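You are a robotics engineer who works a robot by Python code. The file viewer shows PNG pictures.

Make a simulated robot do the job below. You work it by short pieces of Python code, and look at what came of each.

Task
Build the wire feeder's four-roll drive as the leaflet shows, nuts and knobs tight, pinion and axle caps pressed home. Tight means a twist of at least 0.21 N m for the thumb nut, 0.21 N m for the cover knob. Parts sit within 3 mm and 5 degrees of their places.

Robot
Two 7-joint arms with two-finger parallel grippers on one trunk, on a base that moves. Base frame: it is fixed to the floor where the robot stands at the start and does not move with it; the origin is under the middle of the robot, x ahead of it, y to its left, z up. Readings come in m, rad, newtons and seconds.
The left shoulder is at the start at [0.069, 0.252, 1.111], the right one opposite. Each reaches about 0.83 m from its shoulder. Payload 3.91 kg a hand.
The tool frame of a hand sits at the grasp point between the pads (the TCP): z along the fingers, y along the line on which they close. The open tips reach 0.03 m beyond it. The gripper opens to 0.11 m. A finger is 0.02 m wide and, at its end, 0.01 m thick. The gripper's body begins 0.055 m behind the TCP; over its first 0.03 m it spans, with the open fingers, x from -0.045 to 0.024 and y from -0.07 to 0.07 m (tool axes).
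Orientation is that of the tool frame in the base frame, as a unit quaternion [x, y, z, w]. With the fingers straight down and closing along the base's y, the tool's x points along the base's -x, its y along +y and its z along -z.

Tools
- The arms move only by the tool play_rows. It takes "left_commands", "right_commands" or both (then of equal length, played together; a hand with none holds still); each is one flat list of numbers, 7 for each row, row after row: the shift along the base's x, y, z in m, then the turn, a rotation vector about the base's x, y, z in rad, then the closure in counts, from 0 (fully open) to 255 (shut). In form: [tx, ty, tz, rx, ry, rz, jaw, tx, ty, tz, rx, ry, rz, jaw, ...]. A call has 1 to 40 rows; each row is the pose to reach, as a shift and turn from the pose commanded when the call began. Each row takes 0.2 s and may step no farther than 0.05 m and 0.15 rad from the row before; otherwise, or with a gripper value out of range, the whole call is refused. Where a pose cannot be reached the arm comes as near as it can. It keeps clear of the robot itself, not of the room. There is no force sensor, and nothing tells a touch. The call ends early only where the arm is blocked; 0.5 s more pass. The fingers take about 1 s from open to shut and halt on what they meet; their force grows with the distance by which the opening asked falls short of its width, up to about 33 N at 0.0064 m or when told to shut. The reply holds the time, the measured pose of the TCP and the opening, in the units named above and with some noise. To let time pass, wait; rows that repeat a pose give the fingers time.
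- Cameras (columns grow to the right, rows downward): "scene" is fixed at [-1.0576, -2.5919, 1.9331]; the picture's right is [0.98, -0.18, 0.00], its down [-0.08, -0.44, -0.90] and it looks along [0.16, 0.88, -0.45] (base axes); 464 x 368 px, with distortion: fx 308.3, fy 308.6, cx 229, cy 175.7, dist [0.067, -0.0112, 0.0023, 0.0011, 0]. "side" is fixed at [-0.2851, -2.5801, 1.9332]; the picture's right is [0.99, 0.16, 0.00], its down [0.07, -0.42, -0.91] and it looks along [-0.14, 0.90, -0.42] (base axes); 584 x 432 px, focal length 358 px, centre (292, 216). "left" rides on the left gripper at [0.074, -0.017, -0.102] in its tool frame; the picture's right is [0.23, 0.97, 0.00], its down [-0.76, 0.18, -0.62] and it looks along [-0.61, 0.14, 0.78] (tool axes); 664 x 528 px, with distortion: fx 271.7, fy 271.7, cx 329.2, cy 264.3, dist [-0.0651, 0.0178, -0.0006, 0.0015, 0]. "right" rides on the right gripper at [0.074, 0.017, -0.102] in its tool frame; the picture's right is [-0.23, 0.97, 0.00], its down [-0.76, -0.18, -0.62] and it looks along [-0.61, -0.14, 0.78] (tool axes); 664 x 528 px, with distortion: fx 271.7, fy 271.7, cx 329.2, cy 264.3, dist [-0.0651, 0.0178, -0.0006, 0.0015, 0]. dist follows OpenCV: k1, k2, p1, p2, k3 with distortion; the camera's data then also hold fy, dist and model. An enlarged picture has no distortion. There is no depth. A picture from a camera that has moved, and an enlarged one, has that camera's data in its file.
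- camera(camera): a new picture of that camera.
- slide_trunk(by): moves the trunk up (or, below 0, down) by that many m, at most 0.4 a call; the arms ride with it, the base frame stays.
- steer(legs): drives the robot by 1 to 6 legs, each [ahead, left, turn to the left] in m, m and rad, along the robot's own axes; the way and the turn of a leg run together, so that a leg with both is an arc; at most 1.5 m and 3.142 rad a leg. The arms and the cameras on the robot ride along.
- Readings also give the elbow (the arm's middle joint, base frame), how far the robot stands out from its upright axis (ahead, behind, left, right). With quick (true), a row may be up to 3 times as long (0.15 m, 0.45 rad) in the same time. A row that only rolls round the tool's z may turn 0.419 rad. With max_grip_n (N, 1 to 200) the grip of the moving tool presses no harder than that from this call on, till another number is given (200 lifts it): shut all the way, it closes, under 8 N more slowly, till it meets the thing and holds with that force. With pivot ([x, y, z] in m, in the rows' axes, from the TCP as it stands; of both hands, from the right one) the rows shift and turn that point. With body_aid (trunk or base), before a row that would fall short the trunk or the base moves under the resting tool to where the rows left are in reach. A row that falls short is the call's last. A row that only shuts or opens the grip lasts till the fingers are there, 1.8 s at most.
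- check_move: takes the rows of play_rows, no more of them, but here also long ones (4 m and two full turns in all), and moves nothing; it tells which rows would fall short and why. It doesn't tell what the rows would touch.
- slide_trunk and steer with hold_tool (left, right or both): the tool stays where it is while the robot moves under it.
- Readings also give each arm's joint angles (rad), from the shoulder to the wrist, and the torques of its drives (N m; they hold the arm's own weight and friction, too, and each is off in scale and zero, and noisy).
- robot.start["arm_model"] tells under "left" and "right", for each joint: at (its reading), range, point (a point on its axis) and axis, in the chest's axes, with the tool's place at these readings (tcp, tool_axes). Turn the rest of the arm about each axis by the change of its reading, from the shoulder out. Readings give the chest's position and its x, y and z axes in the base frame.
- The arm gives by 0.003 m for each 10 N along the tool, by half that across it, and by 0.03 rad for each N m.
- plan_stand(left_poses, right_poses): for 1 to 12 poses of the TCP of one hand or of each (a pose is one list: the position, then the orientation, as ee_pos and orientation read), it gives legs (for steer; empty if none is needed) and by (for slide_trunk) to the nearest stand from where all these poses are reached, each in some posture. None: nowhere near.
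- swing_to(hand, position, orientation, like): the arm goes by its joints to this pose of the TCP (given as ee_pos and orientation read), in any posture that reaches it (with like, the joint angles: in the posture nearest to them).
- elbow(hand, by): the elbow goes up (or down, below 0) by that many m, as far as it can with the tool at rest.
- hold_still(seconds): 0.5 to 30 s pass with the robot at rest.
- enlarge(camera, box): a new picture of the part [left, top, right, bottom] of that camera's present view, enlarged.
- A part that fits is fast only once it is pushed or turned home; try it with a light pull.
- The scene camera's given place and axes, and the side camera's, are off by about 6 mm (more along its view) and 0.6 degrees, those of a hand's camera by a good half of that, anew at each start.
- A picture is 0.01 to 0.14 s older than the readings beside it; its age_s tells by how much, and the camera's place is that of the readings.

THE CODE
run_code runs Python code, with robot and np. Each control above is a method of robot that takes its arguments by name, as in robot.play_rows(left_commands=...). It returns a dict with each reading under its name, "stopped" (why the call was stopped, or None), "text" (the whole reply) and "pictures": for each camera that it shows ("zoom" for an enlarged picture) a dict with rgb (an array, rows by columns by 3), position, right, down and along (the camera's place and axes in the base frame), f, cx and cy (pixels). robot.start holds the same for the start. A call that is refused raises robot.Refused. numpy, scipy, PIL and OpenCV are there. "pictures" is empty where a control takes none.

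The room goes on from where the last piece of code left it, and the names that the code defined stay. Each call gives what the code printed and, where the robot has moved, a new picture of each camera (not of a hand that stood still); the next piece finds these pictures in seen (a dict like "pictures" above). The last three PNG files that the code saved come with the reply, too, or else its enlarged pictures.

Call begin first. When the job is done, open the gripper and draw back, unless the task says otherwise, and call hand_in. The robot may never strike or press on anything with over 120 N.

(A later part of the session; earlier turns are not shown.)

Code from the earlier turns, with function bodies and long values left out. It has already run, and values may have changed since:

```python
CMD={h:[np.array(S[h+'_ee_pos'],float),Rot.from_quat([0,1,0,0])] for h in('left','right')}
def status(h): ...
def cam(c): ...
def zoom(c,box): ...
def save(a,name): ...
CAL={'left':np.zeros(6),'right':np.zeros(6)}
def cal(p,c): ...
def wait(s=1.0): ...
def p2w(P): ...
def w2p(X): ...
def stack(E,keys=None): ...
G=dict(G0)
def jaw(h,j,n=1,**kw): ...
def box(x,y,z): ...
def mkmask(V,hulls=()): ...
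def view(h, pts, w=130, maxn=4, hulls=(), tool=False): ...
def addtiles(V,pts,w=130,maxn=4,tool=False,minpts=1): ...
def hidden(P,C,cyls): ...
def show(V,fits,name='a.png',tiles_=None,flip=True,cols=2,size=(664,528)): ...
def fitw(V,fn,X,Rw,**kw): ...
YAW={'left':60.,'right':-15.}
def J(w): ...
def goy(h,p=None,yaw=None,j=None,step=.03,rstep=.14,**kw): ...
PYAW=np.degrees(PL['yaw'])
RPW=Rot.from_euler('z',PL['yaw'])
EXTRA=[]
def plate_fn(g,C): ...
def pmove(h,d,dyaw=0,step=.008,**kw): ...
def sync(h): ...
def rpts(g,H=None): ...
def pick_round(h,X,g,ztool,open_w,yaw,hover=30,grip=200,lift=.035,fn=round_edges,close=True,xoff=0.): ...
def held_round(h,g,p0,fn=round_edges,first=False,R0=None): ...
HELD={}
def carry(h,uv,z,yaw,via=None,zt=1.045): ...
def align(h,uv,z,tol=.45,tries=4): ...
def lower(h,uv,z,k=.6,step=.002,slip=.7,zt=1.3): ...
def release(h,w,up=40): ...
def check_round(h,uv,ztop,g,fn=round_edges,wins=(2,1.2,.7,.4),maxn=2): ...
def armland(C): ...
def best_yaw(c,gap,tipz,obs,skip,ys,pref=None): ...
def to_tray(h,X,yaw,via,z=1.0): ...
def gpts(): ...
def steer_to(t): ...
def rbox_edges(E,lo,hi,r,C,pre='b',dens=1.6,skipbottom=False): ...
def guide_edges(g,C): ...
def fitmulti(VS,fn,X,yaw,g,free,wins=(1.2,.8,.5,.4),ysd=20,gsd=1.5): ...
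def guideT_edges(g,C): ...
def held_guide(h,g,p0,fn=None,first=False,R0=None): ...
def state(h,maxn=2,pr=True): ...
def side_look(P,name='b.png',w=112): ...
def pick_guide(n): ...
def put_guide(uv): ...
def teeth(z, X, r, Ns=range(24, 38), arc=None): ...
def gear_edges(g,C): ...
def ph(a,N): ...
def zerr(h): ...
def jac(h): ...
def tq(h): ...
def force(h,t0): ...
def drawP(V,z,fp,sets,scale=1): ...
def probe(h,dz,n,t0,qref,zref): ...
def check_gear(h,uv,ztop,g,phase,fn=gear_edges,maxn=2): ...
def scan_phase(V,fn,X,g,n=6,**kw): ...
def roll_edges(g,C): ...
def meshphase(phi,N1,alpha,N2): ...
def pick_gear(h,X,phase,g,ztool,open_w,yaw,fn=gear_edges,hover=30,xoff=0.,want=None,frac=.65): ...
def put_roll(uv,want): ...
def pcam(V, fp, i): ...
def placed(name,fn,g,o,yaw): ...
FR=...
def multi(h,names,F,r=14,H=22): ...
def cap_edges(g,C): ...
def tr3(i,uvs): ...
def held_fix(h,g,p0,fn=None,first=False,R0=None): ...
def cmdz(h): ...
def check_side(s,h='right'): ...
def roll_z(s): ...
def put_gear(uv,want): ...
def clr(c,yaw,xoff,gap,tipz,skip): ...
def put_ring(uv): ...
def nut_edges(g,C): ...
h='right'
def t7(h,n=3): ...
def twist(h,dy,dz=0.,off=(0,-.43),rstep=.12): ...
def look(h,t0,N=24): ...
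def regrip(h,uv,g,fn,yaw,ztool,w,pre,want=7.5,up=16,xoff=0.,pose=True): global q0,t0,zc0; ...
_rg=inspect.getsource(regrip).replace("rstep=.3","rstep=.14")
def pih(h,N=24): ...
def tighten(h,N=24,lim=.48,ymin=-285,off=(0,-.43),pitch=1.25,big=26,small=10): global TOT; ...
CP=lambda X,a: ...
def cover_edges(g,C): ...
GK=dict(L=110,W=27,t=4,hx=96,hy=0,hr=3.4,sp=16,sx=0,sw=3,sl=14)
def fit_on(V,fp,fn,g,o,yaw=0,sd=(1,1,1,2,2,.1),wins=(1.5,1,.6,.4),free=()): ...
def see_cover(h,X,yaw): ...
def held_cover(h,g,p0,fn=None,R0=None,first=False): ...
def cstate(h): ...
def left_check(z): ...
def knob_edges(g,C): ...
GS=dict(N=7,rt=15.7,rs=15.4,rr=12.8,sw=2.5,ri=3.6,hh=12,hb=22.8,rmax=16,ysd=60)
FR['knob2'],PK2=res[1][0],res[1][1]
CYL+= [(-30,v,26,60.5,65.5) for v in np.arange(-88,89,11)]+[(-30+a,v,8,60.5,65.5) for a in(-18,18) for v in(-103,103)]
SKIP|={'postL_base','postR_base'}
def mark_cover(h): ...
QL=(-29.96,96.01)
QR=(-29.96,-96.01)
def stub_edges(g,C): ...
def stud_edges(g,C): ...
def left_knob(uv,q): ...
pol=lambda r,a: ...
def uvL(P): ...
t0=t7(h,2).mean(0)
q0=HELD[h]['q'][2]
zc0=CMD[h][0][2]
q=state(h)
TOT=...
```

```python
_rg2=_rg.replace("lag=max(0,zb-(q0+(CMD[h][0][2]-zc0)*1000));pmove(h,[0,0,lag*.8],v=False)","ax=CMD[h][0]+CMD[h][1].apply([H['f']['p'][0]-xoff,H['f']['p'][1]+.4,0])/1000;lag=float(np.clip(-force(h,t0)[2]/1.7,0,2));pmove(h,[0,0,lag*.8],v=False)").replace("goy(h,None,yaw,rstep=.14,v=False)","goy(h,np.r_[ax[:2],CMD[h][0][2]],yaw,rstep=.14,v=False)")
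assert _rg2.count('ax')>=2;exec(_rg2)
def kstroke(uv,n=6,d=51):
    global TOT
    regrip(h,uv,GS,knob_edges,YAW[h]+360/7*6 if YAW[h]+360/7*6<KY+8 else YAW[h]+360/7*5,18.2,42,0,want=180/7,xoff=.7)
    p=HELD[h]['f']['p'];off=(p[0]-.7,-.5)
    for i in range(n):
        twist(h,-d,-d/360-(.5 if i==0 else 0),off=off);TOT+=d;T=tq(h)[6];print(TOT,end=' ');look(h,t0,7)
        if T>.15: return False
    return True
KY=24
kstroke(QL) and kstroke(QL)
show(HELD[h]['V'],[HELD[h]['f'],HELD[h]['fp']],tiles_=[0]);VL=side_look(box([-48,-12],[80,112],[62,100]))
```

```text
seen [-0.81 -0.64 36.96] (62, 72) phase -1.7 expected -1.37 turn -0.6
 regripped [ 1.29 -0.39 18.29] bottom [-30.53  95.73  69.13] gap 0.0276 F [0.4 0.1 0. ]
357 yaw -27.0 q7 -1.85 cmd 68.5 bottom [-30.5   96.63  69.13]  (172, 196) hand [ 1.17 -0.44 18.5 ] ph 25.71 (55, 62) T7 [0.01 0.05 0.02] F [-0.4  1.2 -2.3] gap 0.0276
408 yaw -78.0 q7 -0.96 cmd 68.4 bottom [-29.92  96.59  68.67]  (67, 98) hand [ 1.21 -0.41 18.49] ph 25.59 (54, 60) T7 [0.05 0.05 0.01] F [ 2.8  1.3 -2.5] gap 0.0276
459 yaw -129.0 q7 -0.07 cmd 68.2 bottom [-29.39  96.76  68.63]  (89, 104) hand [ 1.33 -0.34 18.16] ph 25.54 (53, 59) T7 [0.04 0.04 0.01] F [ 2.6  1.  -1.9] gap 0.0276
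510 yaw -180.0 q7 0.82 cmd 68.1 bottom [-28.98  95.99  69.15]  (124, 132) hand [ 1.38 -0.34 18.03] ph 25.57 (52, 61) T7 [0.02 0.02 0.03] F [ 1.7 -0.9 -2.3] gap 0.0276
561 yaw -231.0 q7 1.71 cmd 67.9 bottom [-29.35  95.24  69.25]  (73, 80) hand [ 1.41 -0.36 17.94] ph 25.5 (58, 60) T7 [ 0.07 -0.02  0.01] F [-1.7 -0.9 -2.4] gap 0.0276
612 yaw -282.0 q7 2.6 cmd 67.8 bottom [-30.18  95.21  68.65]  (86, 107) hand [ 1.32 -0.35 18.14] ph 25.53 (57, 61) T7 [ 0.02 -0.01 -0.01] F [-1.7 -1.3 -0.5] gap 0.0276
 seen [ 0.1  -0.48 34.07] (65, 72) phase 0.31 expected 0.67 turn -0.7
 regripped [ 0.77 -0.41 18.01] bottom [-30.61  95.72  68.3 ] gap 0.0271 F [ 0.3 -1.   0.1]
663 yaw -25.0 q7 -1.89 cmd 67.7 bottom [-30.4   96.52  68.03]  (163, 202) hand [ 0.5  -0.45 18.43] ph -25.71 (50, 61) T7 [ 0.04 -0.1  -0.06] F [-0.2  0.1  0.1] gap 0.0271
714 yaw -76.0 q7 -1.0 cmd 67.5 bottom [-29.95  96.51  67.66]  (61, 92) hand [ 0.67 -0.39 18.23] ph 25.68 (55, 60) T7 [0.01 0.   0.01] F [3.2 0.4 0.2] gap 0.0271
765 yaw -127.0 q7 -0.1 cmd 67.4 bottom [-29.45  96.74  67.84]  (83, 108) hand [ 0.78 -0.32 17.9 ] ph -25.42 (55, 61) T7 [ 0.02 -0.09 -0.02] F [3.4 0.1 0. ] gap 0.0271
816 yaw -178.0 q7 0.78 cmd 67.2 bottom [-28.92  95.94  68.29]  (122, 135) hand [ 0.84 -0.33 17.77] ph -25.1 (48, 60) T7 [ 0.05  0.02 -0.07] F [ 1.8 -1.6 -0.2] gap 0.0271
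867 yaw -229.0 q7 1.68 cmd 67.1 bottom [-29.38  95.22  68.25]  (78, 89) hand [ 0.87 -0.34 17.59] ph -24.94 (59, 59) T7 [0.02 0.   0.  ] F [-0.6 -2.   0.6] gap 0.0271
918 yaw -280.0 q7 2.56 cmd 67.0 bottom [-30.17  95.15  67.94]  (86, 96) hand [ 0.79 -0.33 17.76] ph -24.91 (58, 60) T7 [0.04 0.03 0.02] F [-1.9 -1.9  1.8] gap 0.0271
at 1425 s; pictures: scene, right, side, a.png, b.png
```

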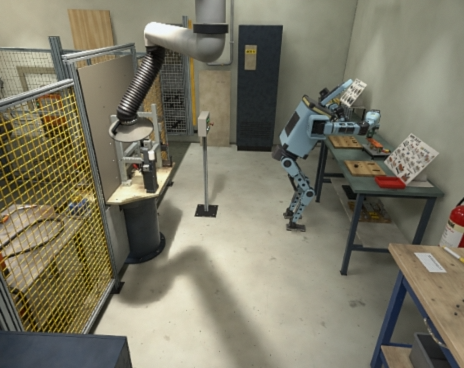

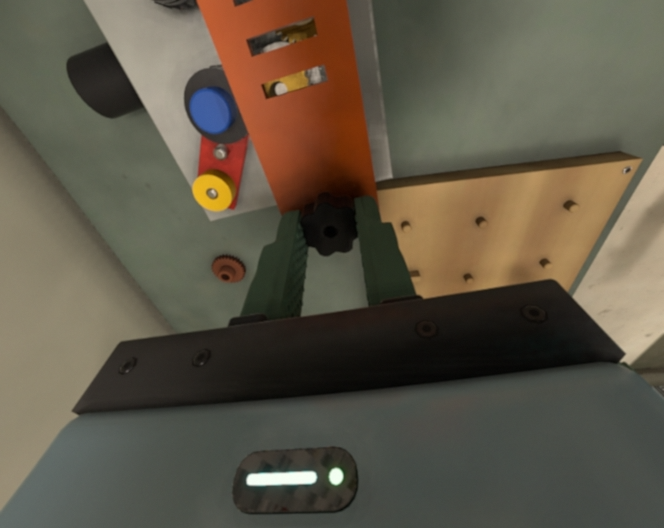

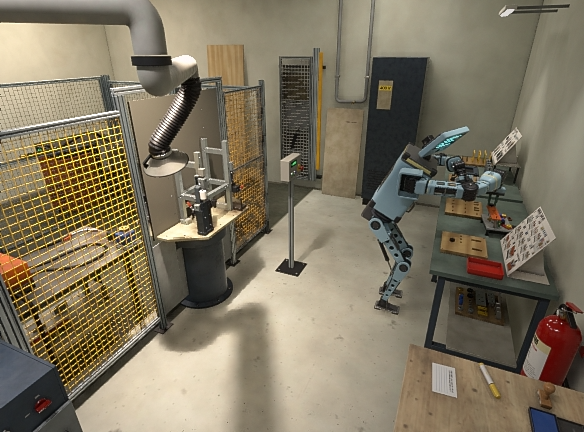

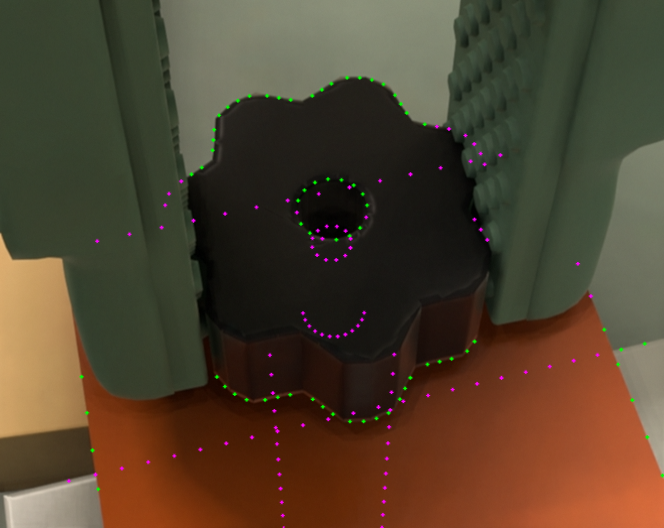

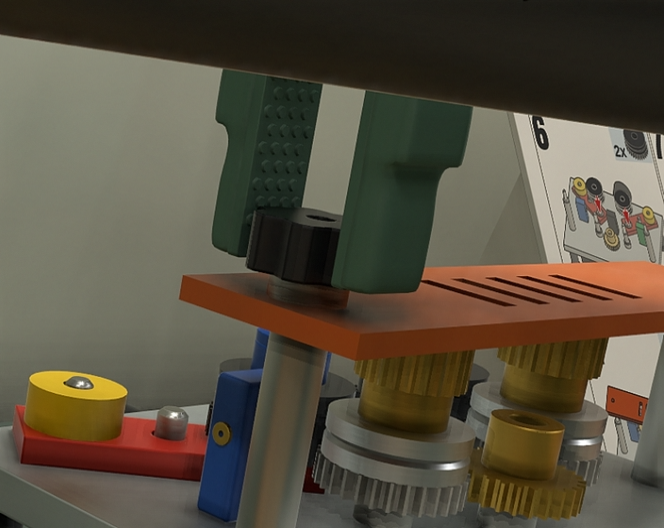

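```python
regrip(h,QL,GS,knob_edges,YAW[h]+360/7*6,18.2,42,0,want=180/7,xoff=.7)
print(tighten(h,7,off=(HELD[h]['f']['p'][0]-.7,-.5),pitch=1.0))
show(HELD[h]['V'],[HELD[h]['f'],HELD[h]['fp']],tiles_=[0]);VL=side_look(box([-48,-12],[80,112],[62,100]))
```

```text
seen [-0.01  0.02 34.  ] (67, 72) phase 3.29 expected 3.7 turn 0.7
 regripped [ 1.   -0.38 19.08] bottom [-30.54  95.68  67.47] gap 0.0278 F [-0.2  0.5 -0.5]
944 yaw 3.2 q7 -2.38 cmd 66.9 bottom [-30.62  96.07  67.38]  (152, 175) hand [ 0.95 -0.4  19.14] ph 25.42 (54, 61) T7 [0.03 0.02 0.04] F [-0.7  0.6 -2.3] gap 0.0278
970 yaw -22.8 q7 -1.93 cmd 66.8 bottom [-30.1   96.34  66.8 ]  (185, 205) hand [ 0.35 -0.49 20.04] ph 25.4 (52, 59) T7 [ 0.06 -0.02  0.  ] F [ 3.   0.7 -2.1] gap 0.0278
996 yaw -48.8 q7 -1.48 cmd 66.8 bottom [-30.2   96.09  66.86]  (110, 125) hand [ 0.79 -0.42 19.53] ph 25.5 (52, 60) T7 [0.05 0.04 0.01] F [ 2.5  0.6 -2.3] gap 0.0278
1022 yaw -74.8 q7 -1.02 cmd 66.7 bottom [-30.07  96.25  66.72]  (78, 94) hand [ 0.9  -0.38 19.33] ph 25.42 (51, 58) T7 [ 0.07  0.   -0.02] F [ 2.6  0.3 -2.4] gap 0.0278
1048 yaw -100.8 q7 -0.57 cmd 66.6 bottom [-29.83  96.73  67.  ] (poor) (46, 93) hand [ 0.93 -0.33 19.27] ph 25.33 (51, 60) T7 [0.13 0.06 0.07] F [ 2.8  0.4 -3. ] gap 0.0278
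1058 yaw -110.8 q7 -0.39 cmd 66.6 bottom [-29.72  97.59  67.01]  (71, 89) hand [ 0.97 -0.32 19.17] ph 25.4 (48, 60) T7 [0.15 0.12 0.06] F [ 2.9  0.2 -2.3] gap 0.0278
1068 yaw -120.8 q7 -0.22 cmd 66.6 bottom [-29.61  97.59  66.86]  (66, 84) hand [ 1.   -0.31 19.13] ph 25.43 (50, 59) T7 [0.23 0.14 0.1 ] F [ 2.4  0.4 -2.5] gap 0.0278
1078 yaw -130.8 q7 -0.05 cmd 66.5 bottom [-29.31  96.8   67.42]  (77, 99) hand [ 1.02 -0.31 19.05] ph 25.47 (51, 60) T7 [0.24 0.13 0.1 ] F [ 2.6  0.6 -2.5] gap 0.0278
1088 yaw -140.8 q7 0.13 cmd 66.5 bottom [-29.18  96.72  67.29]  (96, 112) hand [ 1.06 -0.34 18.97] ph -25.68 (48, 61) T7 [0.27 0.18 0.11] F [ 2.8  0.6 -3.2] gap 0.0278
1098 yaw -150.8 q7 0.3 cmd 66.5 bottom [-29.11  96.51  67.29]  (95, 133) hand [ 1.04 -0.33 19.  ] ph -25.48 (49, 62) T7 [0.24 0.27 0.16] F [ 2.2 -1.1 -2.6] gap 0.0278
1108 yaw -160.8 q7 0.48 cmd 66.4 bottom [-28.71  97.24  68.13]  (92, 147) hand [ 1.07 -0.32 18.97] ph -25.15 (48, 61) T7 [0.28 0.25 0.15] F [ 2.2 -1.7 -2.7] gap 0.0278
1118 yaw -170.8 q7 0.65 cmd 66.4 bottom [-28.97  96.19  67.49]  (145, 165) hand [ 1.   -0.31 18.79] ph -18.05 (49, 58) T7 [0.35 0.22 0.2 ] F [ 1.9 -2.  -0.8] gap 0.0272
slip
slip
at 1465 s; pictures: scene, right, side, a.png, b.png
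```

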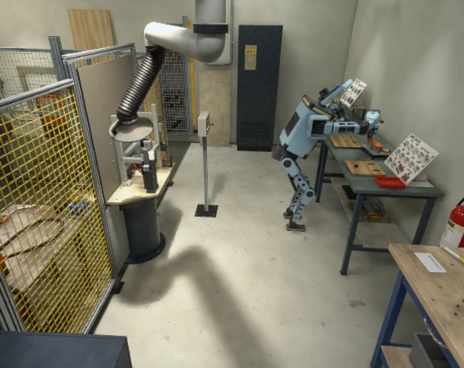

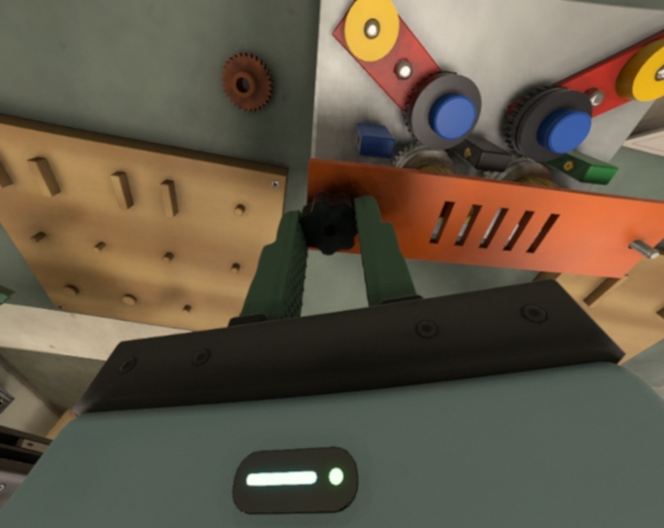

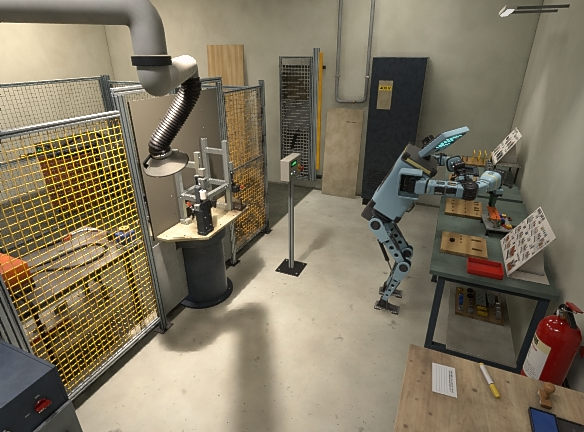

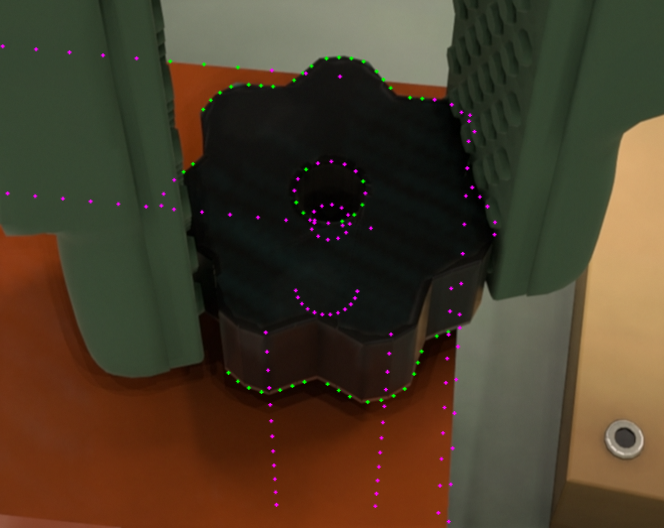

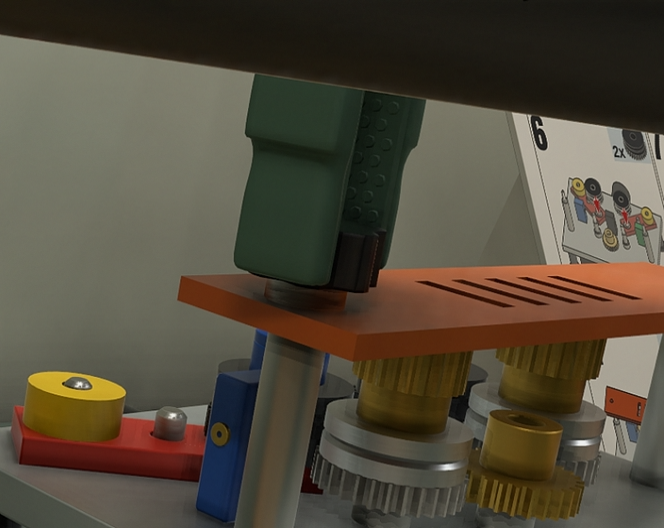

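```python
def kturn(n,d=8,lim=.45):
    global TOT
    for i in range(n):
        p_=pih(h,7);twist(h,-d,-.02,off=(HELD[h]['f']['p'][0]-.7,-.5),rstep=.06);T=tq(h)[6];look(h,t0,7);s=ph(pih(h,7)-p_,7);TOT+=d-s;print('   slip',round(s,1),'total',round(TOT))
        if T>lim: break
TOT=1118-7.4
kturn(4)
show(HELD[h]['V'],[HELD[h]['f']],tiles_=[0]);VL=side_look(box([-48,-12],[80,112],[62,100]))
```

```text
yaw -178.8 q7 0.79 cmd 66.4 bottom [-28.76  96.05  67.71]  (116, 131) hand [ 0.85 -0.28 18.61] ph -16.68 (50, 56) T7 [0.33 0.29 0.2 ] F [ 2.  -1.6 -2.5] gap 0.0272
   slip 1.4 total 1117
yaw -186.8 q7 0.93 cmd 66.4 bottom [-28.72  95.82  67.79]  (110, 126) hand [ 0.8  -0.29 18.52] ph -16.18 (54, 58) T7 [0.36 0.34 0.23] F [ 2.  -1.9 -2.6] gap 0.0272
   slip 0.5 total 1125
yaw -194.8 q7 1.06 cmd 66.4 bottom [-28.77  95.74  67.8 ]  (112, 122) hand [ 0.75 -0.31 18.54] ph -15.75 (54, 58) T7 [0.42 0.38 0.23] F [ 1.8 -1.9 -2. ] gap 0.0272
   slip 0.4 total 1132
yaw -202.8 q7 1.21 cmd 66.3 bottom [-28.9   95.56  67.7 ]  (104, 111) hand [ 0.72 -0.34 18.56] ph -15.42 (54, 58) T7 [0.45 0.26 0.21] F [-0.9 -1.8 -2.6] gap 0.0271
   slip 0.3 total 1140
at 1472 s; pictures: scene, right, side, a.png, b.png
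```

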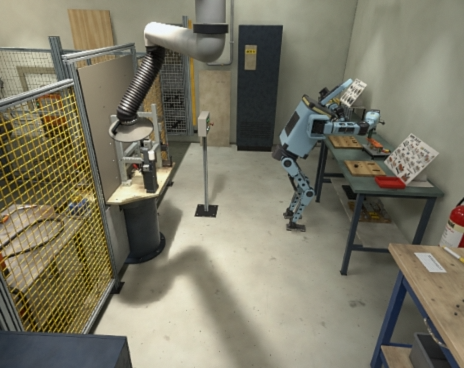

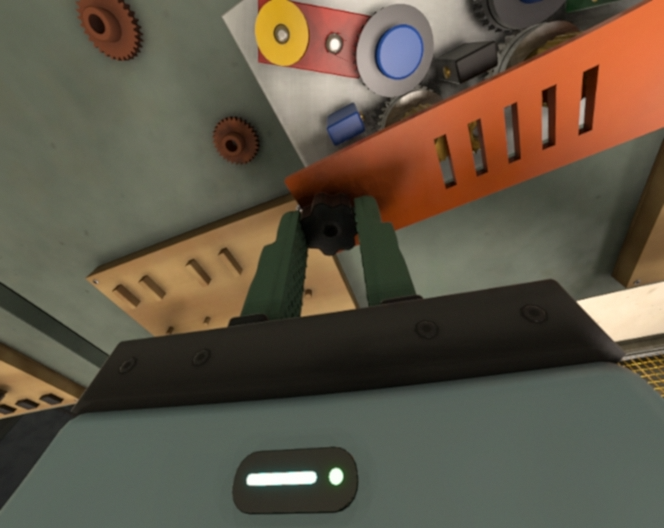

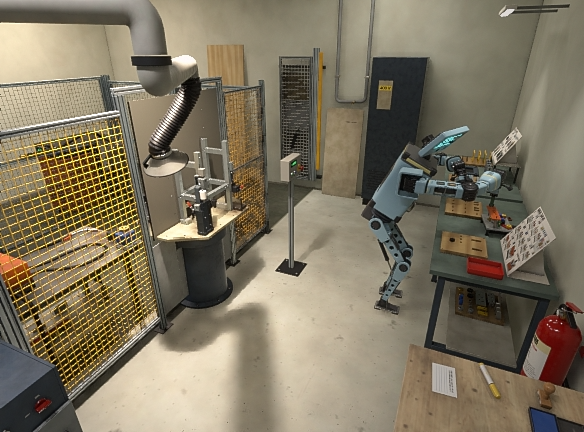

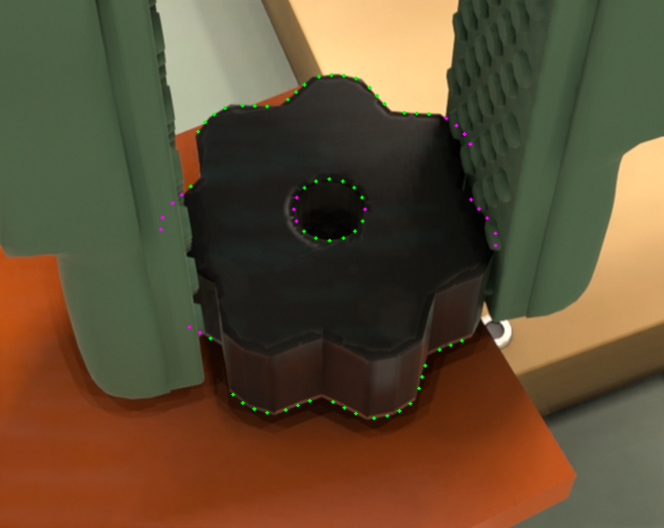

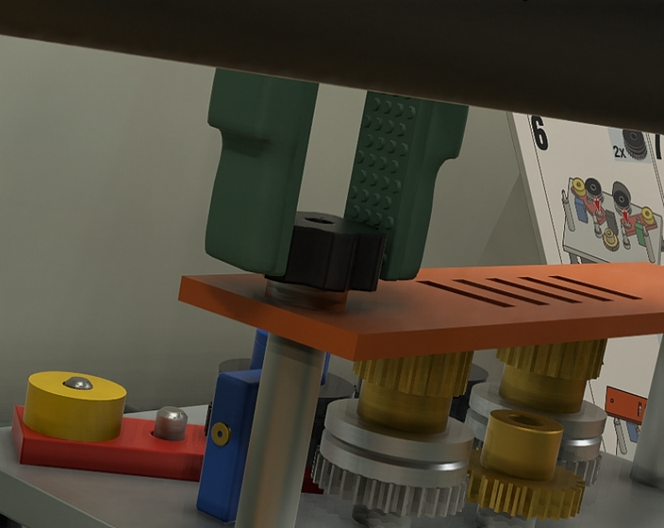

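```python
pmove(h,[0,0,1.0],v=False);jaw(h,J(42),2,v=False);wait(.5);pmove(h,[0,0,30],step=.008,v=False)
goy(h,p2w([0,0,150]),PYAW,0,v=False);wait(.8);sync(h)
SKIP|={'postL_top'};CYL.append((-30,96,15.5,66.2,85))
V,fcv,fp=mark_cover(h);EXTRA[:]=[placed('cov',cover_edges,GK,np.r_[fcv['q'][:2],66.],fcv['yawp'])]
VL=side_look(box([-48,-12],[80,112],[62,100]))
X=FR['knob2']-[0,0,.002]
to_tray(h,X,-100,(0.56,-0.38),z=.99)
V,fh,R0=pick_gear(h,X,PK2,GS,19.0,48,-100,fn=knob_edges,want=180/7)
show(V,[fh])
```

```text
plate (96, 117) [ 0.7  0.7 -0.3  0.2  0.7 -0.4] [0.03 0.08 0.1  0.97 0.9  0.45]
[-30.12  -0.24  65.89] 89.75 (151, 161) {}
hover [ 0.3864 -0.532   0.8825] 22.19 [-2.12  0.92 51.76] (77, 79)
turn -6.8
near [ 0.3864 -0.5319  0.8824] 21.98 [ 1.03 -0.07 23.26] (68, 73)
gap 0.0278 0.0278 held [-0.58 -0.48 20.07] [3.2 1.3] phase in hand -25.54 (63, 63)
at 1494 s; pictures: scene, right, side, b.png, a.png
```

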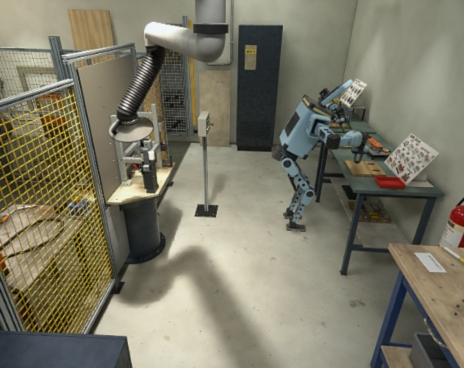

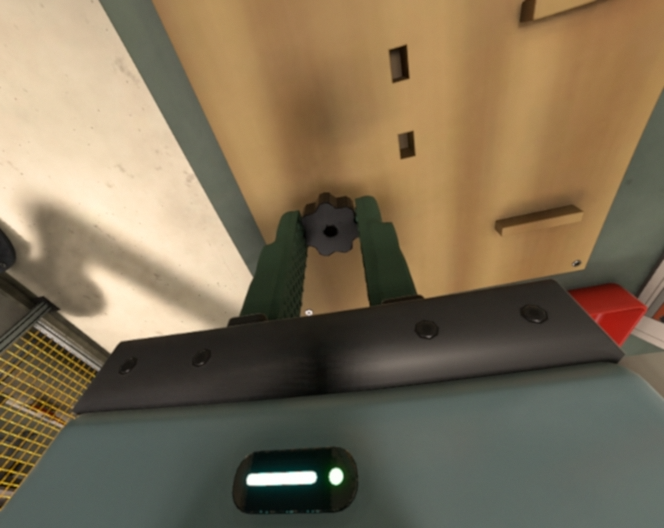

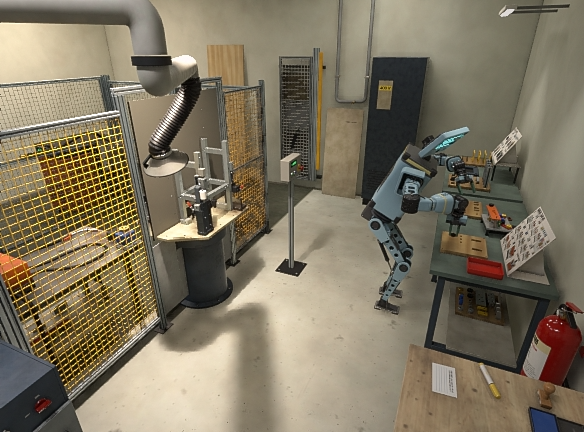

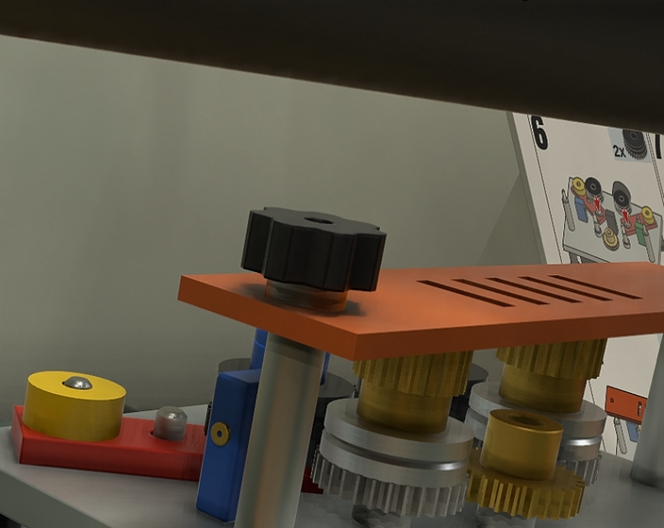

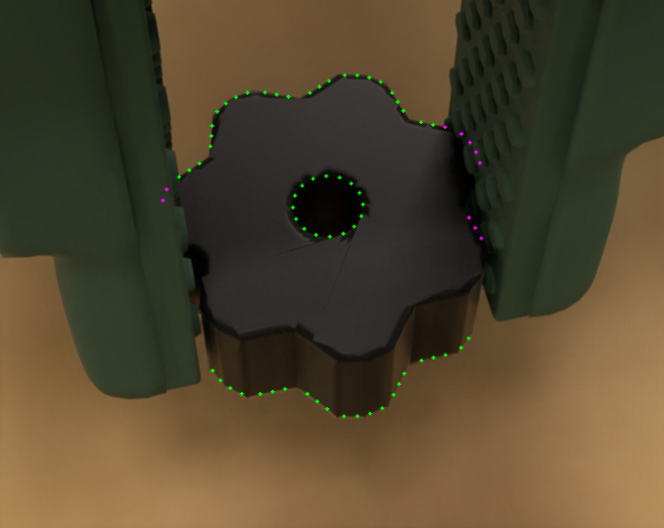

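```python
HELD[h]=dict(g=GS,f=fh,H=19.0,fn=knob_edges,R0=R0)
carry(h,QR,93,16,via=(0.56,-0.40))
q=state(h,3);print(status(h))
pmove(h,np.array([QR[0],QR[1],87])-q,step=.004,v=False);wait(.7);q=state(h,3)
pmove(h,(np.array([QR[0],QR[1],82])-q)*[.7,.7,1],step=.003,v=False);wait(.7);q=state(h,3)
left_knob(QR,q);show(HELD[h]['V'],[HELD[h]['f'],HELD[h]['fp']])
```

```text
hand [-0.61 -0.49 20.17] [1.4 1.4] (60, 63) | plate (185, 200) [0.04 0.07 0.08] [1.1 0.2 0.6] | bottom [-30.69 -96.47  94.91] tilt [-0. -0.] yaw -52.4
right p=[ 0.6731 -0.3682  1.033 ] err_mm=[-0.6 -0.6  2.3] rerr=[ 0.1  0.1 -0.3] gap=0.0278 q=[ 2.08  0.56 -1.39  1.36 -1.57  1.78 -2.82]
hand [-0.6  -0.49 20.17] [1.5 1.7] (61, 63) | plate (178, 193) [0.04 0.07 0.09] [1.2 0.9 0.8] | bottom [-29.8  -96.31  86.62] tilt [-0. -0.] yaw -52.4
hand [-0.61 -0.5  20.17] [1.3 2.2] (62, 63) | plate (69, 146) [0.11 0.13 0.15] [0.7 0.3 1.2] | bottom [-30.   -94.57  80.39] tilt [-2. -1.] yaw -52.5
Traceback (most recent call last):
  File "code171", line 5, in <module>
    pmove(h,(np.array([QR[0],QR[1],82])-q)*[.7,.7,1],step=.003,v=False);wait(.7);q=state(h,3)
                                                                                   ~~~~~^^^^^
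  File "code72", line 11, in state
    assert fp['n'][0]>40 and fp['n'][0]>.5*fp['n'][1],'plate fit poor'
           ^^^^^^^^^^^^^^^^^^^^^^^^^^^^^^^^^^^^^^^^^^
AssertionError: plate fit poor
at 1504 s; pictures: scene, right, side, 3729_zoom.png, 3730_zoom.png, 3731_zoom.png
```

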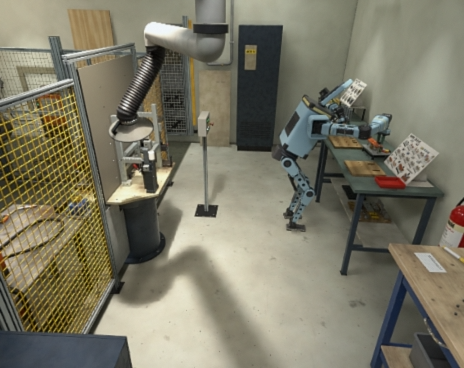

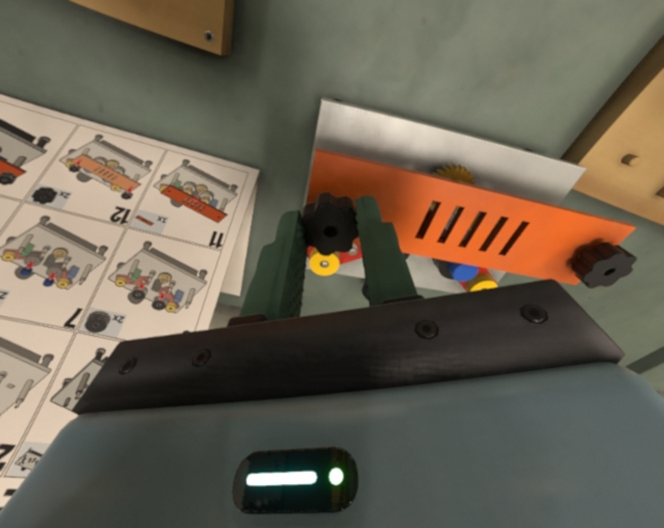

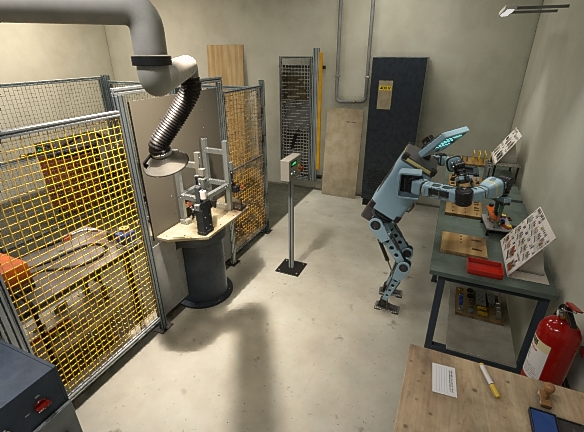

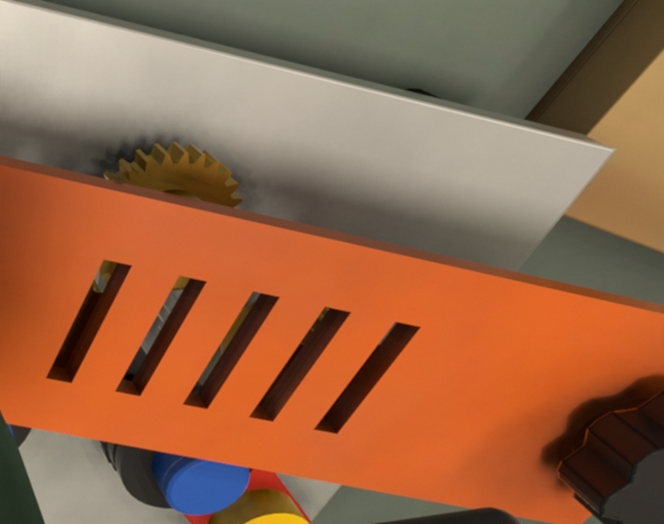

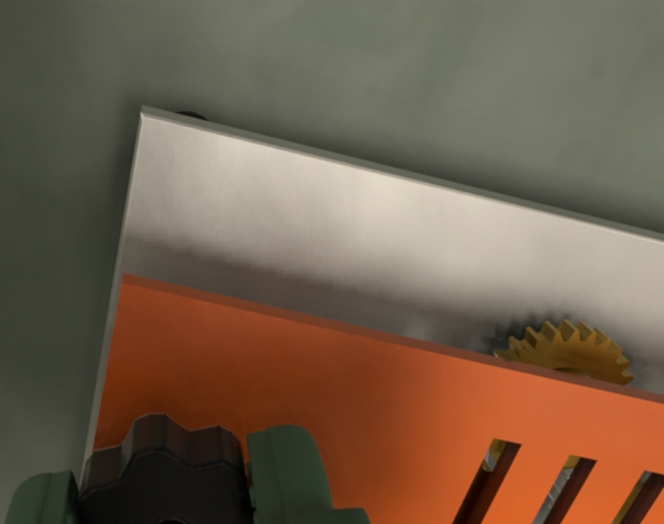

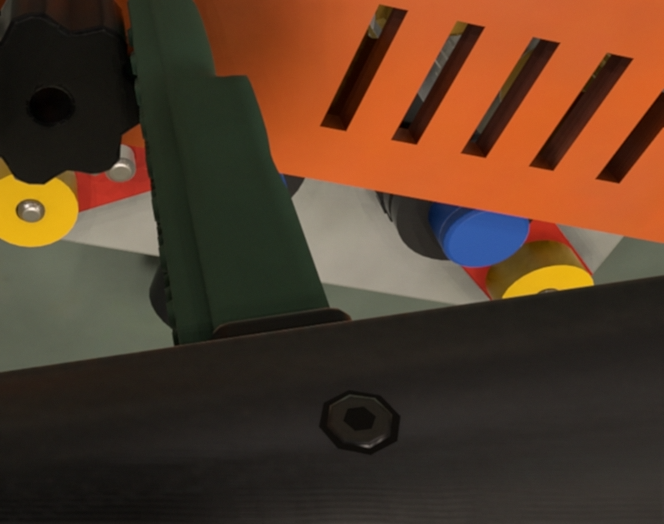

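```python
def see_plate(h,hulls=(),w=200,maxn=3,V=None,wins=(2.5,1.5,.8,.4)):
    if V is None: V=view(h,np.zeros((0,3)),tool=True,maxn=0)
    m0=V['mask'];V['mask']=mkmask(V,hulls)
    C=w2p(cal(V['base'],CAL[h])['position']);P=stack(plate_fn(G,C))[0];P=P[~hidden(P,C,CYL)]
    addtiles(V,p2w(P),w,maxn,minpts=8);best=None
    for ws,d in((wins,[0,0,0]),((1.5,.8,.4),[.8,.6,0]),((1.5,.8,.4),[0,0,0]),((2.5,1.5,.8,.4),[1,1,.5]),((1.5,.8,.4),[1,0,1])):
        f=fitw(V,plate_fn,p2w(d),RPW,g=G,sd=(1.2,1.2,1.2,1.3,1.3,1.5),cyls=CYL,wins=ws)
        if best is None or f['n'][0]>best['n'][0]: best=f
        if best['n'][0]>.8*best['n'][1]: break
    V['mask']=m0;return V,best
q=state(h,3);left_knob(QR,q);show(HELD[h]['V'],[HELD[h]['f'],HELD[h]['fp']])
```

```text
hand [-0.62 -0.5  20.19] [1.2 2.5] (61, 63) | plate (167, 182) [0.04 0.07 0.09] [ 0.7  0.8 -0.1] | bottom [-30.32 -95.61  81.86] tilt [0. 0.] yaw -52.3
left cam: plate (218, 264) stub [-30.37 -95.61  81.57] r 9.38 (23, 25) stud [-30.11 -96.01  -0.  ] 2.67 (12, 20)
at 1504 s; pictures: b.png, a.png
```

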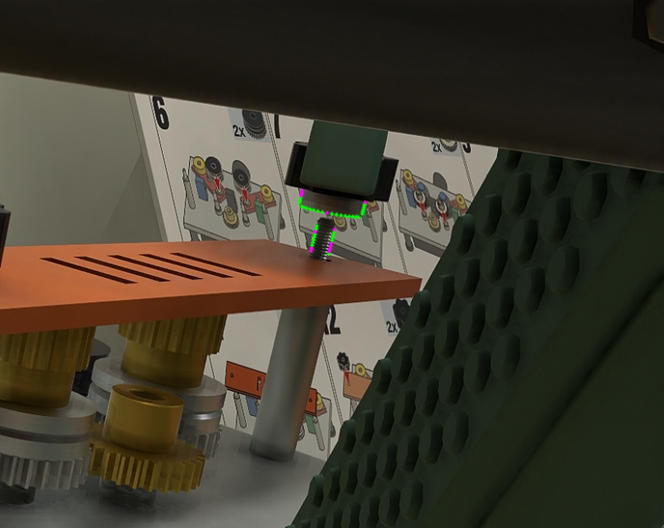

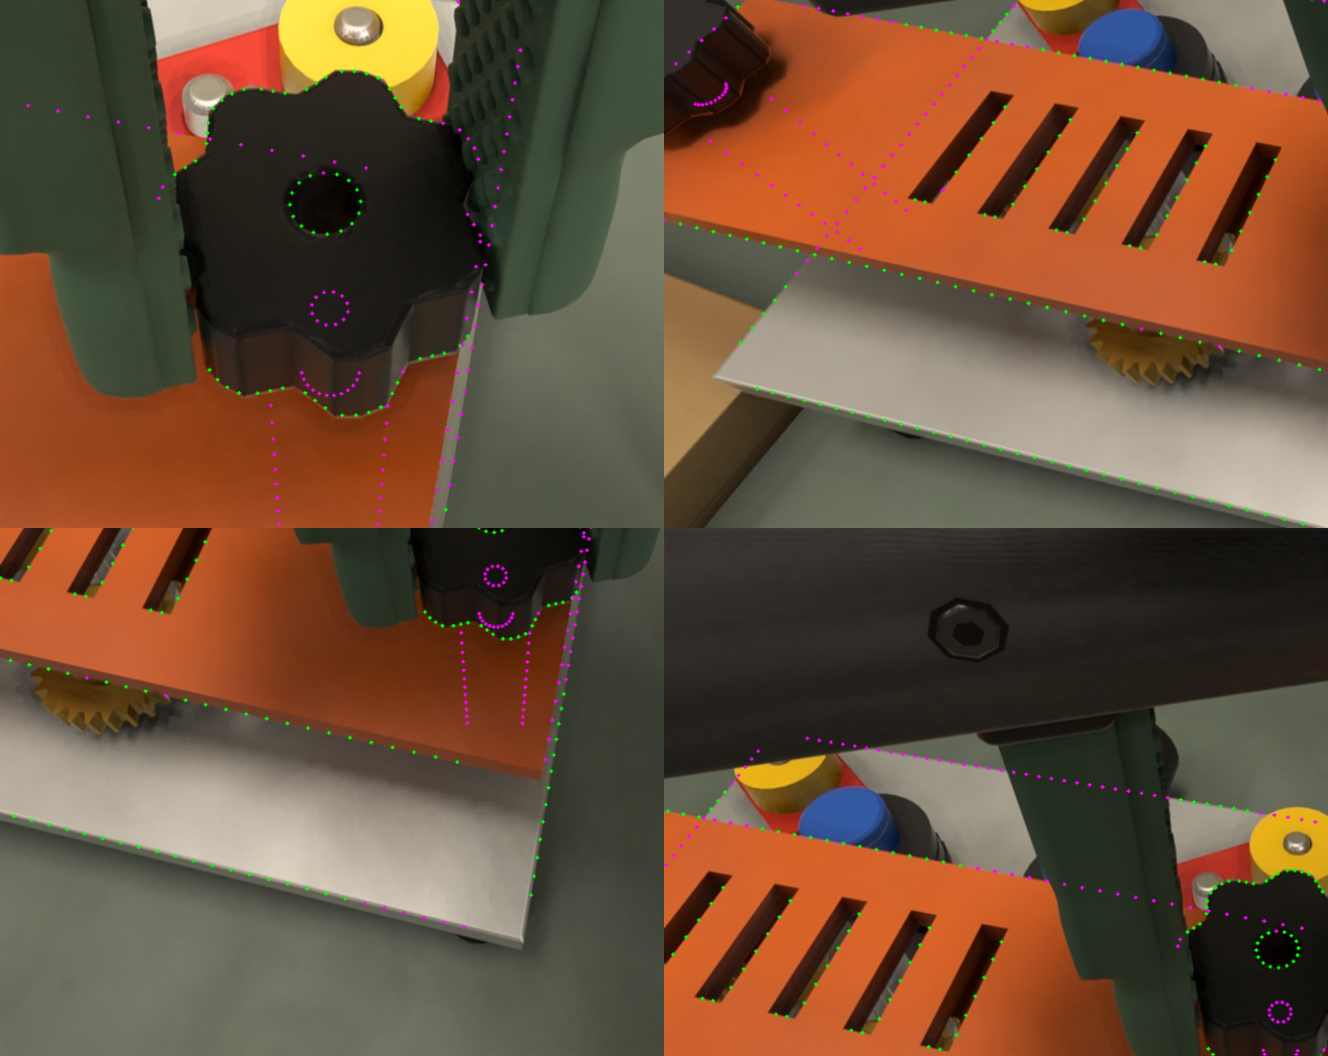

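```python
t0=t7(h,2).mean(0);q0=HELD[h]['q'][2];zc0=CMD[h][0][2]
pmove(h,[.2,-.25,-2.2],step=.001,v=False);wait(.6);q=state(h,3);print(force(h,t0))
for i in range(11):
    pmove(h,[0,0,-2 if HELD[h]['q'][2]>73 else -1],step=.001,v=False);wait(.6)
    try: q=state(h,3,pr=False)
    except AssertionError: q=HELD[h]['q'];print('poor')
    c=q0+(CMD[h][0][2]-zc0)*1000;F=force(h,t0);print('cmd',round(c,1),'bottom',q.round(2),HELD[h]['f']['p'].round(2),F)
    if F[2]<-2.0 or q[2]-c>3: break
show(HELD[h]['V'],[HELD[h]['f'],HELD[h]['fp']],tiles_=[0]);VL=side_look(box([-48,-12],[-112,-80],[62,100]))
```

```text
hand [-0.63 -0.5  20.21] [1.5 2.4] (61, 63) | plate (165, 179) [0.04 0.07 0.09] [0.9 1.3 0.6] | bottom [-30.23 -95.95  79.16] tilt [ 0. -0.] yaw -52.3
[-0.1  0.1  0.3]
cmd 77.7 bottom [-30.24 -95.8   77.82] [-0.6  -0.49 20.18] [ 0.2 -0.1 -0. ]
cmd 75.7 bottom [-30.33 -95.78  75.78] [-0.53 -0.46 20.08] [ 0.  -0.1  0.3]
cmd 73.7 bottom [-30.42 -95.88  73.75] [-0.43 -0.49 19.94] [-0.  -0.2 -0.2]
cmd 71.7 bottom [-30.41 -95.9   72.36] [-0.39 -0.48 19.87] [-0.  -0.  -0.1]
cmd 70.7 bottom [-30.82 -95.93  71.81] [-0.   -0.38 19.34] [-0.5 -0.5  0.6]
cmd 69.7 bottom [-30.66 -96.05  70.1 ] [-0.02 -0.36 19.46] [-0.8  0.4  1.4]
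cmd 68.7 bottom [-30.66 -96.05  70.12] [-0.   -0.37 19.45] [-0.1  0.1  0.1]
cmd 67.7 bottom [-30.67 -96.05  70.11] [-0.01 -0.36 19.45] [-0.1 -0.1 -1.8]
cmd 66.7 bottom [-30.65 -96.04  70.07] [-0.01 -0.37 19.47] [-0.1  0.6 -4.7]
at 1517 s; pictures: scene, right, side, a.png, b.png
```

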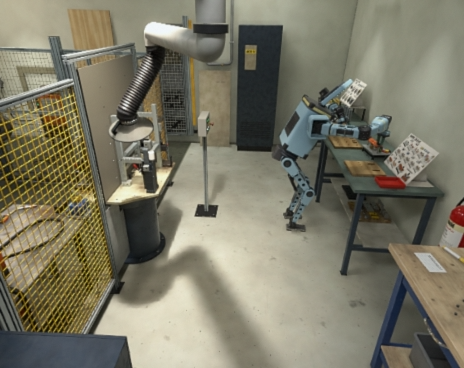

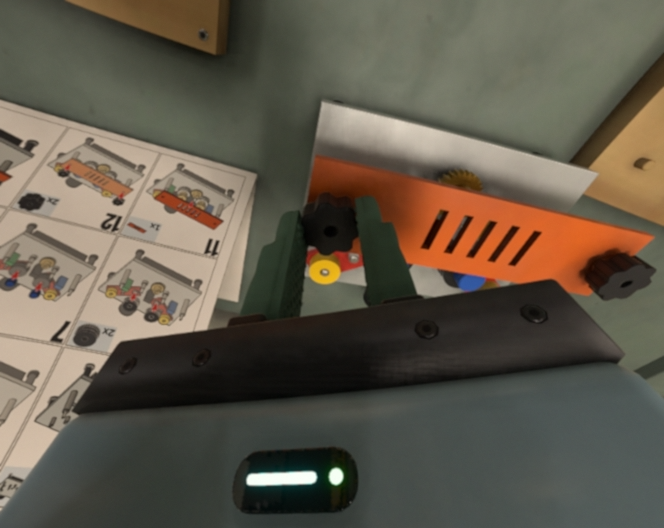

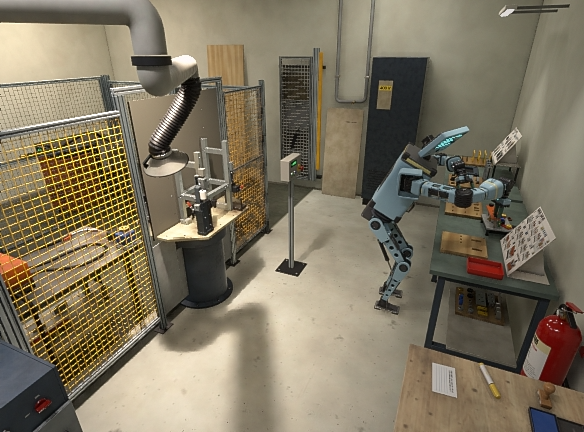

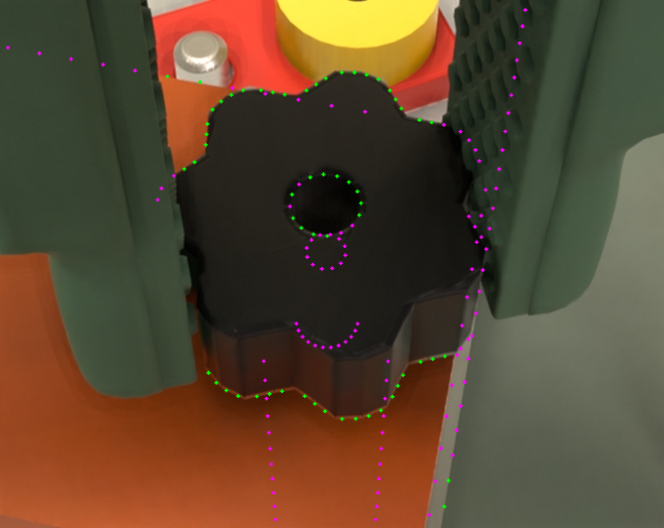

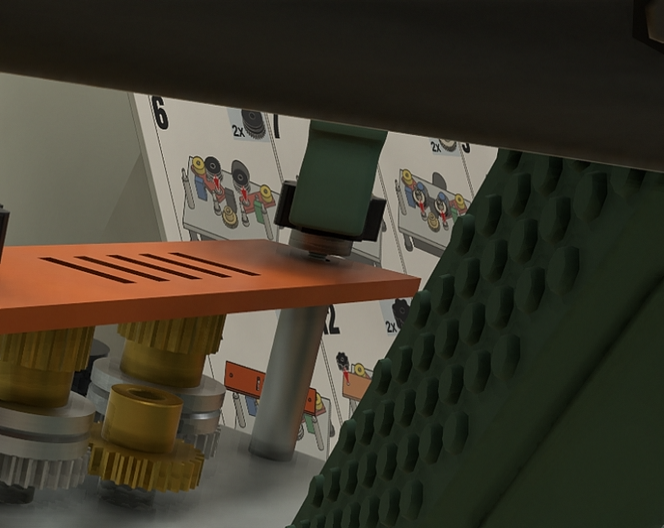

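```python
pmove(h,[0,0,.8],v=False);TOT=0
for i in range(4):
    twist(h,-51,-.13,off=(-.6,-.5));TOT+=51;T=look(h,t0,7)
    if T>.15: break
z=zoom('side',[460,160,560,234]);save(z['rgb'],'a.png');z=zoom('scene',[350,105,450,184]);save(z['rgb'],'b.png')
pc=cal(cam('right'),CAL['right'])['position'];A=np.array([0.696,-0.434,0.847]);B=np.array([0.831,-0.474,1.11]);ax=p2w([QR[0],QR[1],0])
for zz in(1.0,1.05,1.08,1.11): e=A+(B-A)*(zz-A[2])/(B[2]-A[2]);print(zz,np.linalg.norm((e-ax)[:2]).round(3))
print(pc)
```

```text
yaw -35 q7 -1.94 cmd 67.3 bottom [-30.42 -95.48  69.9 ]  (107, 130) hand [-0.08 -0.36 19.54] ph -25.21 (57, 62) T7 [0.   0.04 0.03] F [-0.3  0.5 -3. ] gap 0.0276
yaw -86 q7 -1.05 cmd 67.2 bottom [-29.82 -95.39  69.94]  (80, 99) hand [-0.12 -0.38 19.55] ph -25.52 (55, 62) T7 [0.09 0.02 0.05] F [ 2.5 -0.1 -3.4] gap 0.0276
yaw -137 q7 -0.15 cmd 67.1 bottom [-29.31 -95.5   69.72]  (100, 103) hand [-0.19 -0.39 19.6 ] ph -25.14 (52, 62) T7 [0.   0.03 0.02] F [ 3.1 -1.4 -2.6] gap 0.0276
yaw -188 q7 0.73 cmd 66.9 bottom [-28.86 -96.29  69.97]  (126, 150) hand [ 0.12 -0.3  19.16] ph -25.28 (59, 62) T7 [0.05 0.05 0.  ] F [-1.  -0.8 -3.4] gap 0.0276
1.0 0.135
1.05 0.16
1.08 0.175
1.11 0.19
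[ 0.7407 -0.391   1.1048]
at 1529 s; pictures: scene, right, side, a.png, b.png
```

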